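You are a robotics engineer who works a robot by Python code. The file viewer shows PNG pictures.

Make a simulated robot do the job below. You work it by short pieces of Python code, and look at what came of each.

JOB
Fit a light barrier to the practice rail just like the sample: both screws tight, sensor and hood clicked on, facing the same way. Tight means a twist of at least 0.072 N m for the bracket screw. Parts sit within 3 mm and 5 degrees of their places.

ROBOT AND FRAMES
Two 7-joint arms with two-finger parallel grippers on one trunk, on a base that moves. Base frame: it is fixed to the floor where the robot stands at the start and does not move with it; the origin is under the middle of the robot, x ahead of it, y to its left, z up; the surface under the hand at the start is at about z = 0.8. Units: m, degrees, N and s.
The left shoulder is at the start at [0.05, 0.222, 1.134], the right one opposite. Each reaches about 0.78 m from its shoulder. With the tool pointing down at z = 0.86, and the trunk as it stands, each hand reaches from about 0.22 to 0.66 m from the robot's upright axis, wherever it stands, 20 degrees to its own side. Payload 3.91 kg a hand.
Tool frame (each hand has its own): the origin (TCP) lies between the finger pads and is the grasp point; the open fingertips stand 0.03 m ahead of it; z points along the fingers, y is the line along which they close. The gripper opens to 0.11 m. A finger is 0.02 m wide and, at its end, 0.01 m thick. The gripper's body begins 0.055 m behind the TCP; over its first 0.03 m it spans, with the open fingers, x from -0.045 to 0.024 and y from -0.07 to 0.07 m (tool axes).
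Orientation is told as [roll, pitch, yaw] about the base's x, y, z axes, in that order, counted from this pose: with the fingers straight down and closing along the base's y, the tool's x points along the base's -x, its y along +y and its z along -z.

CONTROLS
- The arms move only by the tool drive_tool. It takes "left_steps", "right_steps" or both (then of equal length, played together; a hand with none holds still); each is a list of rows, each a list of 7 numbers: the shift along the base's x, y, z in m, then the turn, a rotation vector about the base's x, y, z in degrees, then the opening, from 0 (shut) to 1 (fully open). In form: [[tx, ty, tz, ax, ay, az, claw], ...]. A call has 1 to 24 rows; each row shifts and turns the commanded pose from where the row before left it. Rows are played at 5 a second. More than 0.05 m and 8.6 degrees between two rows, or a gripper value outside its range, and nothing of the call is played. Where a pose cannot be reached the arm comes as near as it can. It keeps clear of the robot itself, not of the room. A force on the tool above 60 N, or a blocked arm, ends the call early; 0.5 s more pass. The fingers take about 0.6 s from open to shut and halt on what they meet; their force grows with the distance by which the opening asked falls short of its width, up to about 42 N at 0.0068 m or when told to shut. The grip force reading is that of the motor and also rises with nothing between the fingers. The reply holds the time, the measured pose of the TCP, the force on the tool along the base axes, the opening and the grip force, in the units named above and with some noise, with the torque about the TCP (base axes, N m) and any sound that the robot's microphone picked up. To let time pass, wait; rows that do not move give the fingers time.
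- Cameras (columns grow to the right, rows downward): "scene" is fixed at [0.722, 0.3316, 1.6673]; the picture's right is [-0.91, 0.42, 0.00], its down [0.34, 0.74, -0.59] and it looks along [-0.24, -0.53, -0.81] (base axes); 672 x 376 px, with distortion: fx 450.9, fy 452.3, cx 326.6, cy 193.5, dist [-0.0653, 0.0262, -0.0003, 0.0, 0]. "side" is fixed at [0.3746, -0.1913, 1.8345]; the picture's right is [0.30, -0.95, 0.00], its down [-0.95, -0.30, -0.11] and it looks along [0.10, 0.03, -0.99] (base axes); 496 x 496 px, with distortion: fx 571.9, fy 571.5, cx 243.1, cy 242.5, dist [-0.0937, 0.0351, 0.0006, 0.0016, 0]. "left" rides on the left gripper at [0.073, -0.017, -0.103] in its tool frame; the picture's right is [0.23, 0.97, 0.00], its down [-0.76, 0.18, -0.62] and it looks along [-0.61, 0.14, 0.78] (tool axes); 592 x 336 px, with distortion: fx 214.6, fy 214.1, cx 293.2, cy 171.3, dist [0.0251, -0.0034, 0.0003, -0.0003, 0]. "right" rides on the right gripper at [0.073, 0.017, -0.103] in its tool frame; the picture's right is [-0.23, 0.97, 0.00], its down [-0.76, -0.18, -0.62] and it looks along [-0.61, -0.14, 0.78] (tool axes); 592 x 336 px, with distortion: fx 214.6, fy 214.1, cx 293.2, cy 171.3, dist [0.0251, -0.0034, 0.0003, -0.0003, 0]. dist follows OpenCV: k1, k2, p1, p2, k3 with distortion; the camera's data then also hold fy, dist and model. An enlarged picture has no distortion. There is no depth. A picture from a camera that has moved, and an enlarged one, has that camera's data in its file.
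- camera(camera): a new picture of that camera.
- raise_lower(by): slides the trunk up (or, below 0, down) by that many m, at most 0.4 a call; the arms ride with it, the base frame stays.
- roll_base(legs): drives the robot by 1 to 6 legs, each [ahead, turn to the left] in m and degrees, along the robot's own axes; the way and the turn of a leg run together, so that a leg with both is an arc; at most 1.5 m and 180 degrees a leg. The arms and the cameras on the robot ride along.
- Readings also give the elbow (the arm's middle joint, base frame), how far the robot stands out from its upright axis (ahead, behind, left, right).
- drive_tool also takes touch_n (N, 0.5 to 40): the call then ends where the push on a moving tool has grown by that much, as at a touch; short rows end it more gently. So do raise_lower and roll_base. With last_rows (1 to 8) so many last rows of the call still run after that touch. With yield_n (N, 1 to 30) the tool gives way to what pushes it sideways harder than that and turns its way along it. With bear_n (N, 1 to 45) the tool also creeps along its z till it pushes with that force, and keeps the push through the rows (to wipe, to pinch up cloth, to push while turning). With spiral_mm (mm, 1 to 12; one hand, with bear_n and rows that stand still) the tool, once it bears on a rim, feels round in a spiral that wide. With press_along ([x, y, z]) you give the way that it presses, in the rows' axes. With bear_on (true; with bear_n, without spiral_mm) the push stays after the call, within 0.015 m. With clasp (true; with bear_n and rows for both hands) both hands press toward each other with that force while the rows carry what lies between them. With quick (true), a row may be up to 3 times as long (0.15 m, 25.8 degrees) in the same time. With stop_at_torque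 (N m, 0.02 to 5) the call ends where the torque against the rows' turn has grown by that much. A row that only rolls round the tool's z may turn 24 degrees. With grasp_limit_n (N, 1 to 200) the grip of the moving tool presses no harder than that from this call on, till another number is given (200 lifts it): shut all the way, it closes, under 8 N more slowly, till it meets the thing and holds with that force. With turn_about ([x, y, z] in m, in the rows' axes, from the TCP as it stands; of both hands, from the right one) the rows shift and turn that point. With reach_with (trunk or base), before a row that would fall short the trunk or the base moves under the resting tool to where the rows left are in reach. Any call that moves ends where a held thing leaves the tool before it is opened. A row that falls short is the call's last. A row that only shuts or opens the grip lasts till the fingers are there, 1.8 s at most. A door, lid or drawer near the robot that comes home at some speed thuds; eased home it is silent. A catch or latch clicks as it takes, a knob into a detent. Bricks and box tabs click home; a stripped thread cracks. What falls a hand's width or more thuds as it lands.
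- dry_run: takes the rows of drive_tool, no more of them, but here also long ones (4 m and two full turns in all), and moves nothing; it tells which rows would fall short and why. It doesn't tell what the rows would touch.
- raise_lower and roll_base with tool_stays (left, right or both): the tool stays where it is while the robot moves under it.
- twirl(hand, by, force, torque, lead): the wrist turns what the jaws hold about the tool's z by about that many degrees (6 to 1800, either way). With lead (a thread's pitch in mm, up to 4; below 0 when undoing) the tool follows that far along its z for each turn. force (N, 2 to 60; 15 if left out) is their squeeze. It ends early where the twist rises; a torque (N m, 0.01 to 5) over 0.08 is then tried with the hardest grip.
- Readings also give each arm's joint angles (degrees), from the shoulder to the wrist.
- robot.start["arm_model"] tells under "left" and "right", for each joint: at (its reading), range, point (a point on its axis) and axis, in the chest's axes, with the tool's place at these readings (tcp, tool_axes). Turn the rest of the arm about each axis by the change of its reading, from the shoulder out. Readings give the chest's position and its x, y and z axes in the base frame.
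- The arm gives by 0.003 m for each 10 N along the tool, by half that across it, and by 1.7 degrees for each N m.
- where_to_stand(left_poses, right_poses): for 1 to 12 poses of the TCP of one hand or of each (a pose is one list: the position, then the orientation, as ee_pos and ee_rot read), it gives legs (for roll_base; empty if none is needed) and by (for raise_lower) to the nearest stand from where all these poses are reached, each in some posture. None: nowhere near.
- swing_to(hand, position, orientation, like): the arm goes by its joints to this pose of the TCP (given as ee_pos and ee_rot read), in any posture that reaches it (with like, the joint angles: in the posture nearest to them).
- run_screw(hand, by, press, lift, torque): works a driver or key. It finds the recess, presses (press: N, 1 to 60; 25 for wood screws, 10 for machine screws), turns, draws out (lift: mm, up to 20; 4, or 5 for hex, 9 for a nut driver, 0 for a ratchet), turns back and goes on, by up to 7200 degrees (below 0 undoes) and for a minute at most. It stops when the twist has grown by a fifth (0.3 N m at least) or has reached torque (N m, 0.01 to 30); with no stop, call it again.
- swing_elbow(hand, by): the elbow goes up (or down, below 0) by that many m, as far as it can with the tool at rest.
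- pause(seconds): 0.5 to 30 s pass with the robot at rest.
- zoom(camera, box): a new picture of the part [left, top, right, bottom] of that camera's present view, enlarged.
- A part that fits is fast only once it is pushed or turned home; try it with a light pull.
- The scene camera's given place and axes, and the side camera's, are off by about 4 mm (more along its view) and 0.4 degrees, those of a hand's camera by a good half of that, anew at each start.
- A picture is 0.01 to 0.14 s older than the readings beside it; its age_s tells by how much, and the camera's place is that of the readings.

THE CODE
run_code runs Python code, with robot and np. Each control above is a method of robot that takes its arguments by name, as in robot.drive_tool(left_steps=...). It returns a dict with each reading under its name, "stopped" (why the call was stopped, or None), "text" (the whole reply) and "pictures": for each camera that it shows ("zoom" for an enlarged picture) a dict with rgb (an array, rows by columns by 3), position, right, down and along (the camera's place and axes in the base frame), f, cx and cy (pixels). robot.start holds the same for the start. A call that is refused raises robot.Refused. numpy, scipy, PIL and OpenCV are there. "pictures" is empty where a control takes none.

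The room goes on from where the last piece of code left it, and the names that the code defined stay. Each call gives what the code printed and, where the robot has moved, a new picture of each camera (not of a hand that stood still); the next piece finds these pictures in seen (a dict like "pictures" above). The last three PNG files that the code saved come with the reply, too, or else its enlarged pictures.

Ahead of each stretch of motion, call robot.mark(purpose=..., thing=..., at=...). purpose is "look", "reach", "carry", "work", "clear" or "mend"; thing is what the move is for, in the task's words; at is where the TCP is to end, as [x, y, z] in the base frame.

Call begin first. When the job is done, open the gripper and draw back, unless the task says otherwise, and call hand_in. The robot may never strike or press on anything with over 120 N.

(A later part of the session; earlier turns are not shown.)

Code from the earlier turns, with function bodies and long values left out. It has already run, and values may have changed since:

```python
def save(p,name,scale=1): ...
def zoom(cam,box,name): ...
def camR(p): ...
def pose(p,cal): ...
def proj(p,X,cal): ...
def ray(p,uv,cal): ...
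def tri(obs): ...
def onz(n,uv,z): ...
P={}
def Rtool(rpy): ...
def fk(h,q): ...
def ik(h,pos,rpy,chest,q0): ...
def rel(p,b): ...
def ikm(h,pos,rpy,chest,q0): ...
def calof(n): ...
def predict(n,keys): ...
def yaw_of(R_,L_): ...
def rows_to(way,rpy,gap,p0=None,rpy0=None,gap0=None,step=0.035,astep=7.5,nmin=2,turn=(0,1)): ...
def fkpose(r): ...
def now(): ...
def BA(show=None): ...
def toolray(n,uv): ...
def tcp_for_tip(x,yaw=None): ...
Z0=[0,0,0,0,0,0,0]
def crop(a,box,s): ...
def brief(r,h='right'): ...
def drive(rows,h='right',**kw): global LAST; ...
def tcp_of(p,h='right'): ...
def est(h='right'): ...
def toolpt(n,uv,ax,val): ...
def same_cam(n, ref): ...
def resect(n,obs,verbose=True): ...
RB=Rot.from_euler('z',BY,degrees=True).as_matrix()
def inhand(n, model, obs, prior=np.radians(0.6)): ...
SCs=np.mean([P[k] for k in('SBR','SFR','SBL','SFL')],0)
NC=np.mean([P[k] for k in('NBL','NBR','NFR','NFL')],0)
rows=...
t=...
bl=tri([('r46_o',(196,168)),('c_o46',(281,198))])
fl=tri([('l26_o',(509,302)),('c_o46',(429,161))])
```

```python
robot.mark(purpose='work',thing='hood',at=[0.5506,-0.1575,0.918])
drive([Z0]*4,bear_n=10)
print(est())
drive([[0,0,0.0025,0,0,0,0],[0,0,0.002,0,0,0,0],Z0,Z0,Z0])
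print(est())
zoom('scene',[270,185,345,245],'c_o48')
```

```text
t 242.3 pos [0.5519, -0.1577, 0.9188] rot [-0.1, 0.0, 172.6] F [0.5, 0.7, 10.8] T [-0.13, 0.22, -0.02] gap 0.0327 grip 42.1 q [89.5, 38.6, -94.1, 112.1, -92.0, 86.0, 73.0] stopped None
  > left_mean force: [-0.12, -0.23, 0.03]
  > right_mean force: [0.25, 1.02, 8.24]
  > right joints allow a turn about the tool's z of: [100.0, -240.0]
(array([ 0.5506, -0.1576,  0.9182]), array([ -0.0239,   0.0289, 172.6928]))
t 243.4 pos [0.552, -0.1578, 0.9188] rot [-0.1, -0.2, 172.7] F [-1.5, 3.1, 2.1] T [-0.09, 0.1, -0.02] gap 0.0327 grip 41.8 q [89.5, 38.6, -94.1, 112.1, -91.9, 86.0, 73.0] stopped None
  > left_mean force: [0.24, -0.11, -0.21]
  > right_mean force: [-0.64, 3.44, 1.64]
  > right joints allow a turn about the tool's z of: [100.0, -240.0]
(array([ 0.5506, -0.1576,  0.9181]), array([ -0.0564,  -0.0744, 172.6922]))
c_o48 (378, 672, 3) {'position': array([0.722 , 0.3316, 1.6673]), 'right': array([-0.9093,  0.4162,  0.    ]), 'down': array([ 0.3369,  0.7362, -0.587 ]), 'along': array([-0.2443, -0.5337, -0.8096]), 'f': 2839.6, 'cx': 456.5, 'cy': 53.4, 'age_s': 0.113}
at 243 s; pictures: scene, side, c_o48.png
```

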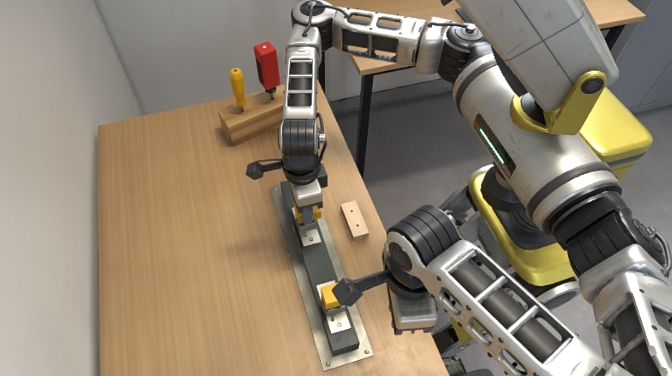

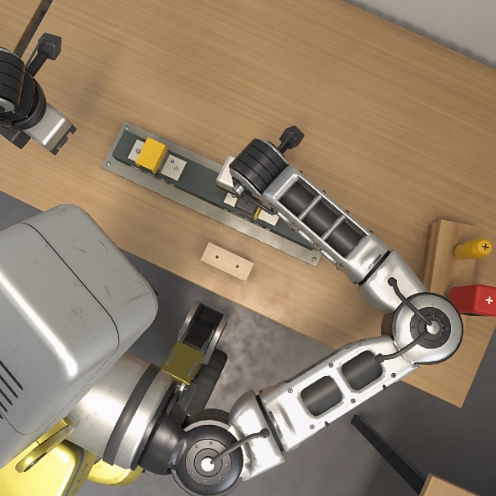

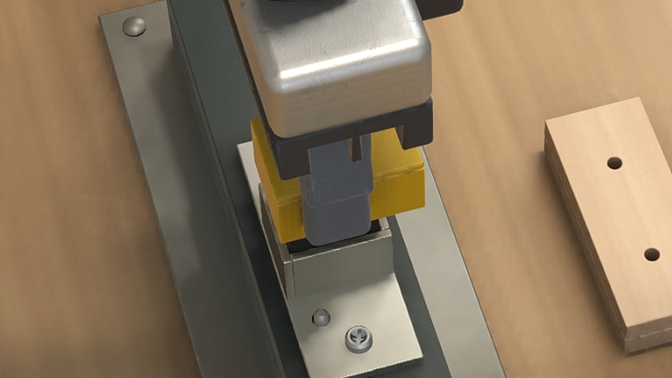

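```python
drive([[0,0.0006,0.0018,0,0,0,0],Z0,Z0,Z0])
print(est())
```

```text
t 244.3 pos [0.5519, -0.1577, 0.9188] rot [-0.1, -0.1, 172.6] F [-0.5, 0.6, -3.1] T [-0.05, 0.03, 0.01] gap 0.0327 grip 42.8 q [89.5, 38.6, -94.0, 112.2, -92.0, 86.1, 73.2] stopped None
  > left_mean force: [0.01, 0.04, 0.22]
  > right_mean force: [0.39, 0.69, -2.56]
  > right joints allow a turn about the tool's z of: [100.0, -240.0]
(array([ 0.5507, -0.1576,  0.9183]), array([ -0.0282,  -0.0081, 172.6386]))
at 244 s; pictures: scene, side
```

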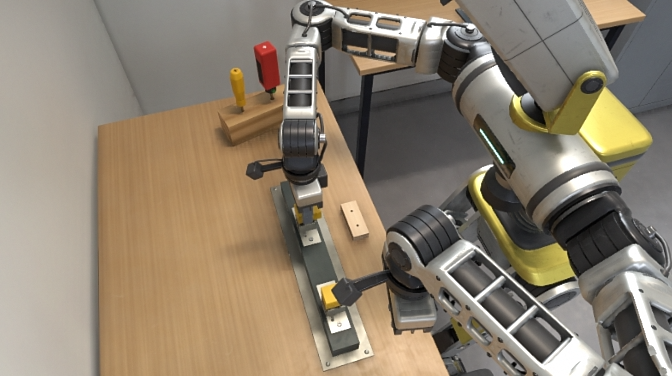

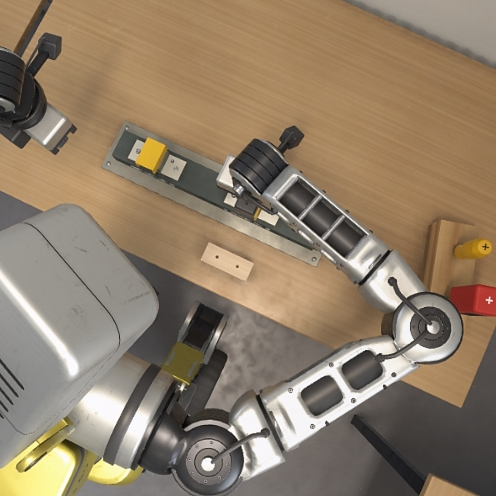

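```python
robot.mark(purpose='clear',thing='hood',at=[0.52,-0.32,1.09])
drive([[0,0,0,0,0,0,0.06/0.11]])
E=est()
rr=rows_to([E[0]+[0,0,0.13],[0.52,-0.32,1.09]],[0,0,172.7],0.11,p0=E[0],rpy0=E[1],gap0=0.06,step=0.045)
rl=[[0,0,0,0,0,0,1]]*len(rr)
print(robot.dry_run(right_steps=rr,left_steps=rl)['text'])
LAST=robot.drive_tool(right_steps=rr,left_steps=rl); brief(LAST)
zoom('side',[120,115,300,245],'s_fin0')
zoom('side',[215,160,295,240],'s_fin')
zoom('scene',[265,185,345,250],'c_fin')
```

```text
t 244.9 pos [0.5512, -0.1577, 0.9196] rot [-0.1, -0.1, 172.6] F [-0.6, 0.0, 0.1] T [-0.01, -0.01, -0.02] gap 0.0598 grip 0.1 q [89.6, 38.6, -93.9, 112.2, -91.8, 86.2, 73.1] stopped None
  > left_mean force: [-0.19, -0.04, -0.2]
  > right_mean force: [0.15, 0.35, -1.13]
  > right joints allow a turn about the tool's z of: [100.0, -240.0]
every row is in reach
t 247.1 pos [0.5213, -0.3205, 1.0904] rot [-0.1, 0.3, 172.6] F [0.2, -0.8, -0.6] T [0.02, -0.02, 0.01] gap 0.1097 grip 0.0 q [107.0, 63.1, -81.7, 108.8, -74.6, 109.2, 48.4] stopped None
  > left joints allow a turn about the tool's z of: [230.0, -130.0]
  > right joints allow a turn about the tool's z of: [120.0, -220.0]
s_fin0 (496, 496, 3) {'position': array([ 0.3746, -0.1913,  1.8345]), 'right': array([ 0.3042, -0.9526,  0.    ]), 'down': array([-0.947 , -0.3024, -0.108 ]), 'along': array([ 0.1029,  0.0329, -0.9941]), 'f': 1562.7, 'cx': 339.8, 'cy': 420.5, 'age_s': 0.104}
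s_fin (496, 496, 3) {'position': array([ 0.3746, -0.1913,  1.8345]), 'right': array([ 0.3042, -0.9526,  0.    ]), 'down': array([-0.947 , -0.3024, -0.108 ]), 'along': array([ 0.1029,  0.0329, -0.9941]), 'f': 3533.4, 'cx': 174.5, 'cy': 511.6, 'age_s': 0.104}
c_fin (378, 672, 3) {'position': array([0.722 , 0.3316, 1.6673]), 'right': array([-0.9093,  0.4162,  0.    ]), 'down': array([ 0.3369,  0.7362, -0.587 ]), 'along': array([-0.2443, -0.5337, -0.8096]), 'f': 2621.8, 'cx': 462.0, 'cy': 49.3, 'age_s': 0.129}
at 247 s; pictures: scene, right, left, side, s_fin0.png, s_fin.png, c_fin.png
```

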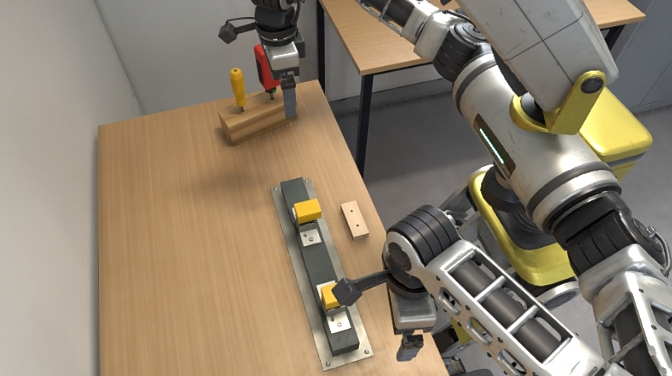

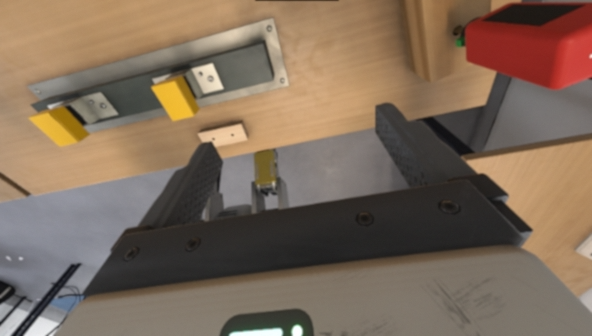

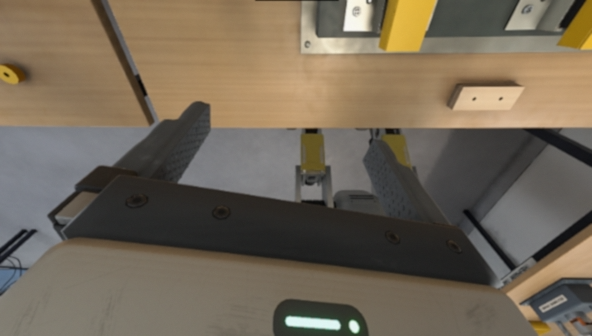

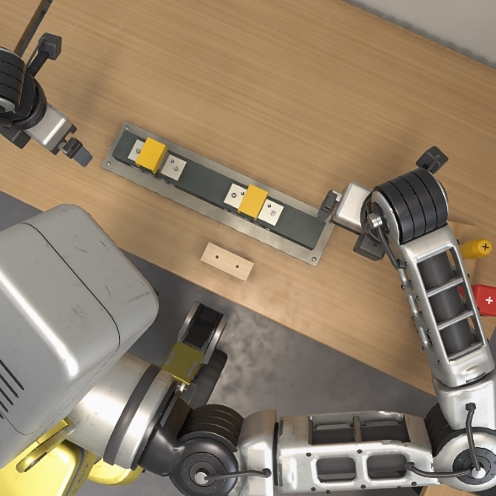

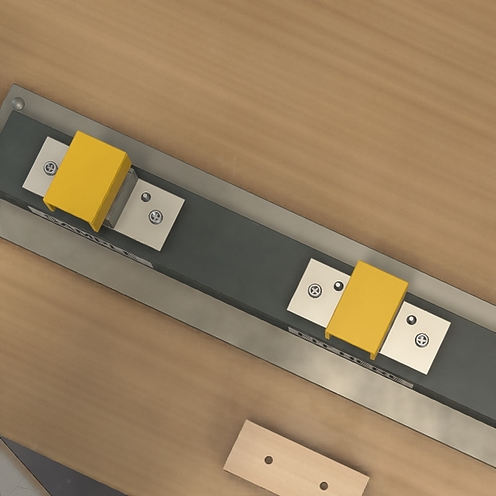

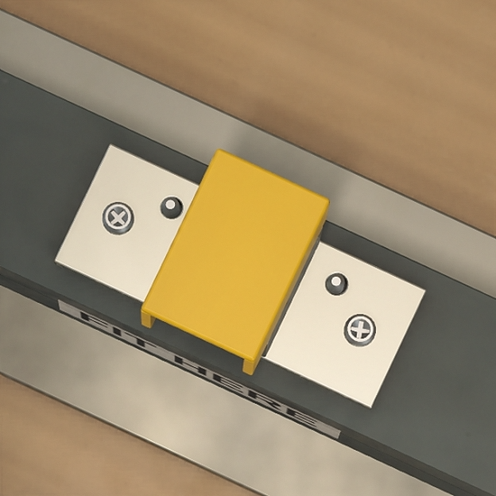

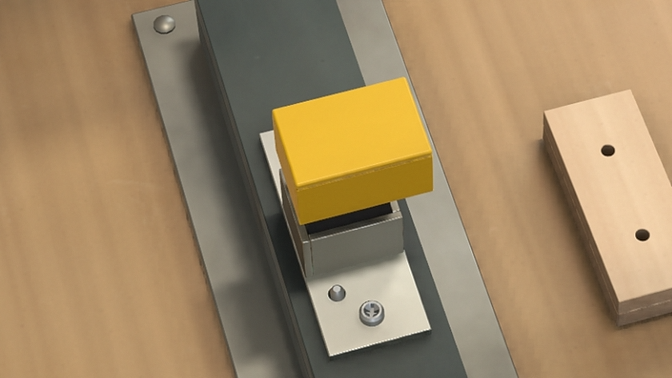

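```python
BC=(P['MsL']+P['MsR'])/2
for k,a,b in(('BL',(218,148),(294,186)),('BR',(330,200),(272,109)),('FR',(254,361),(405,77)),('FL',(141,309),(433,153))):
    v=tri([('s_fin',a),('c_fin',b)]); print(k,np.round(RB.T@(v-BC)*1000,1),'sample',np.round(RB.T@(P['So'+k]-SCs)*1000,1))
zoom('scene',[200,30,320,150],'c_drv_fin')
```

```text
BL [19.  16.5 60.9] sample [18.4 16.4 61.5]
BR [ 18.5 -16.6  61.4] sample [ 18.4 -16.7  60.8]
FR [-29.7 -16.6  60.8] sample [-29.8 -16.8  60.9]
FL [-29.9  16.8  60.3] sample [-29.7  16.4  60.8]
c_drv_fin (378, 672, 3) {'position': array([0.722 , 0.3316, 1.6673]), 'right': array([-0.9093,  0.4162,  0.    ]), 'down': array([ 0.3369,  0.7362, -0.587 ]), 'along': array([-0.2443, -0.5337, -0.8096]), 'f': 1399.8, 'cx': 545.3, 'cy': 512.1, 'age_s': 0.129}
at 247 s; pictures: c_drv_fin.png
```

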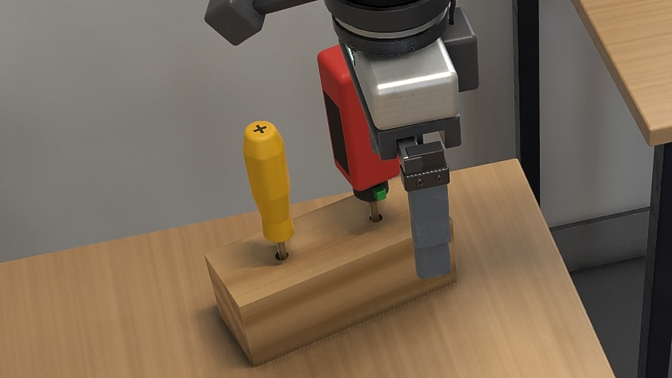

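Request:
hand_in()

```text
Handed in.
```

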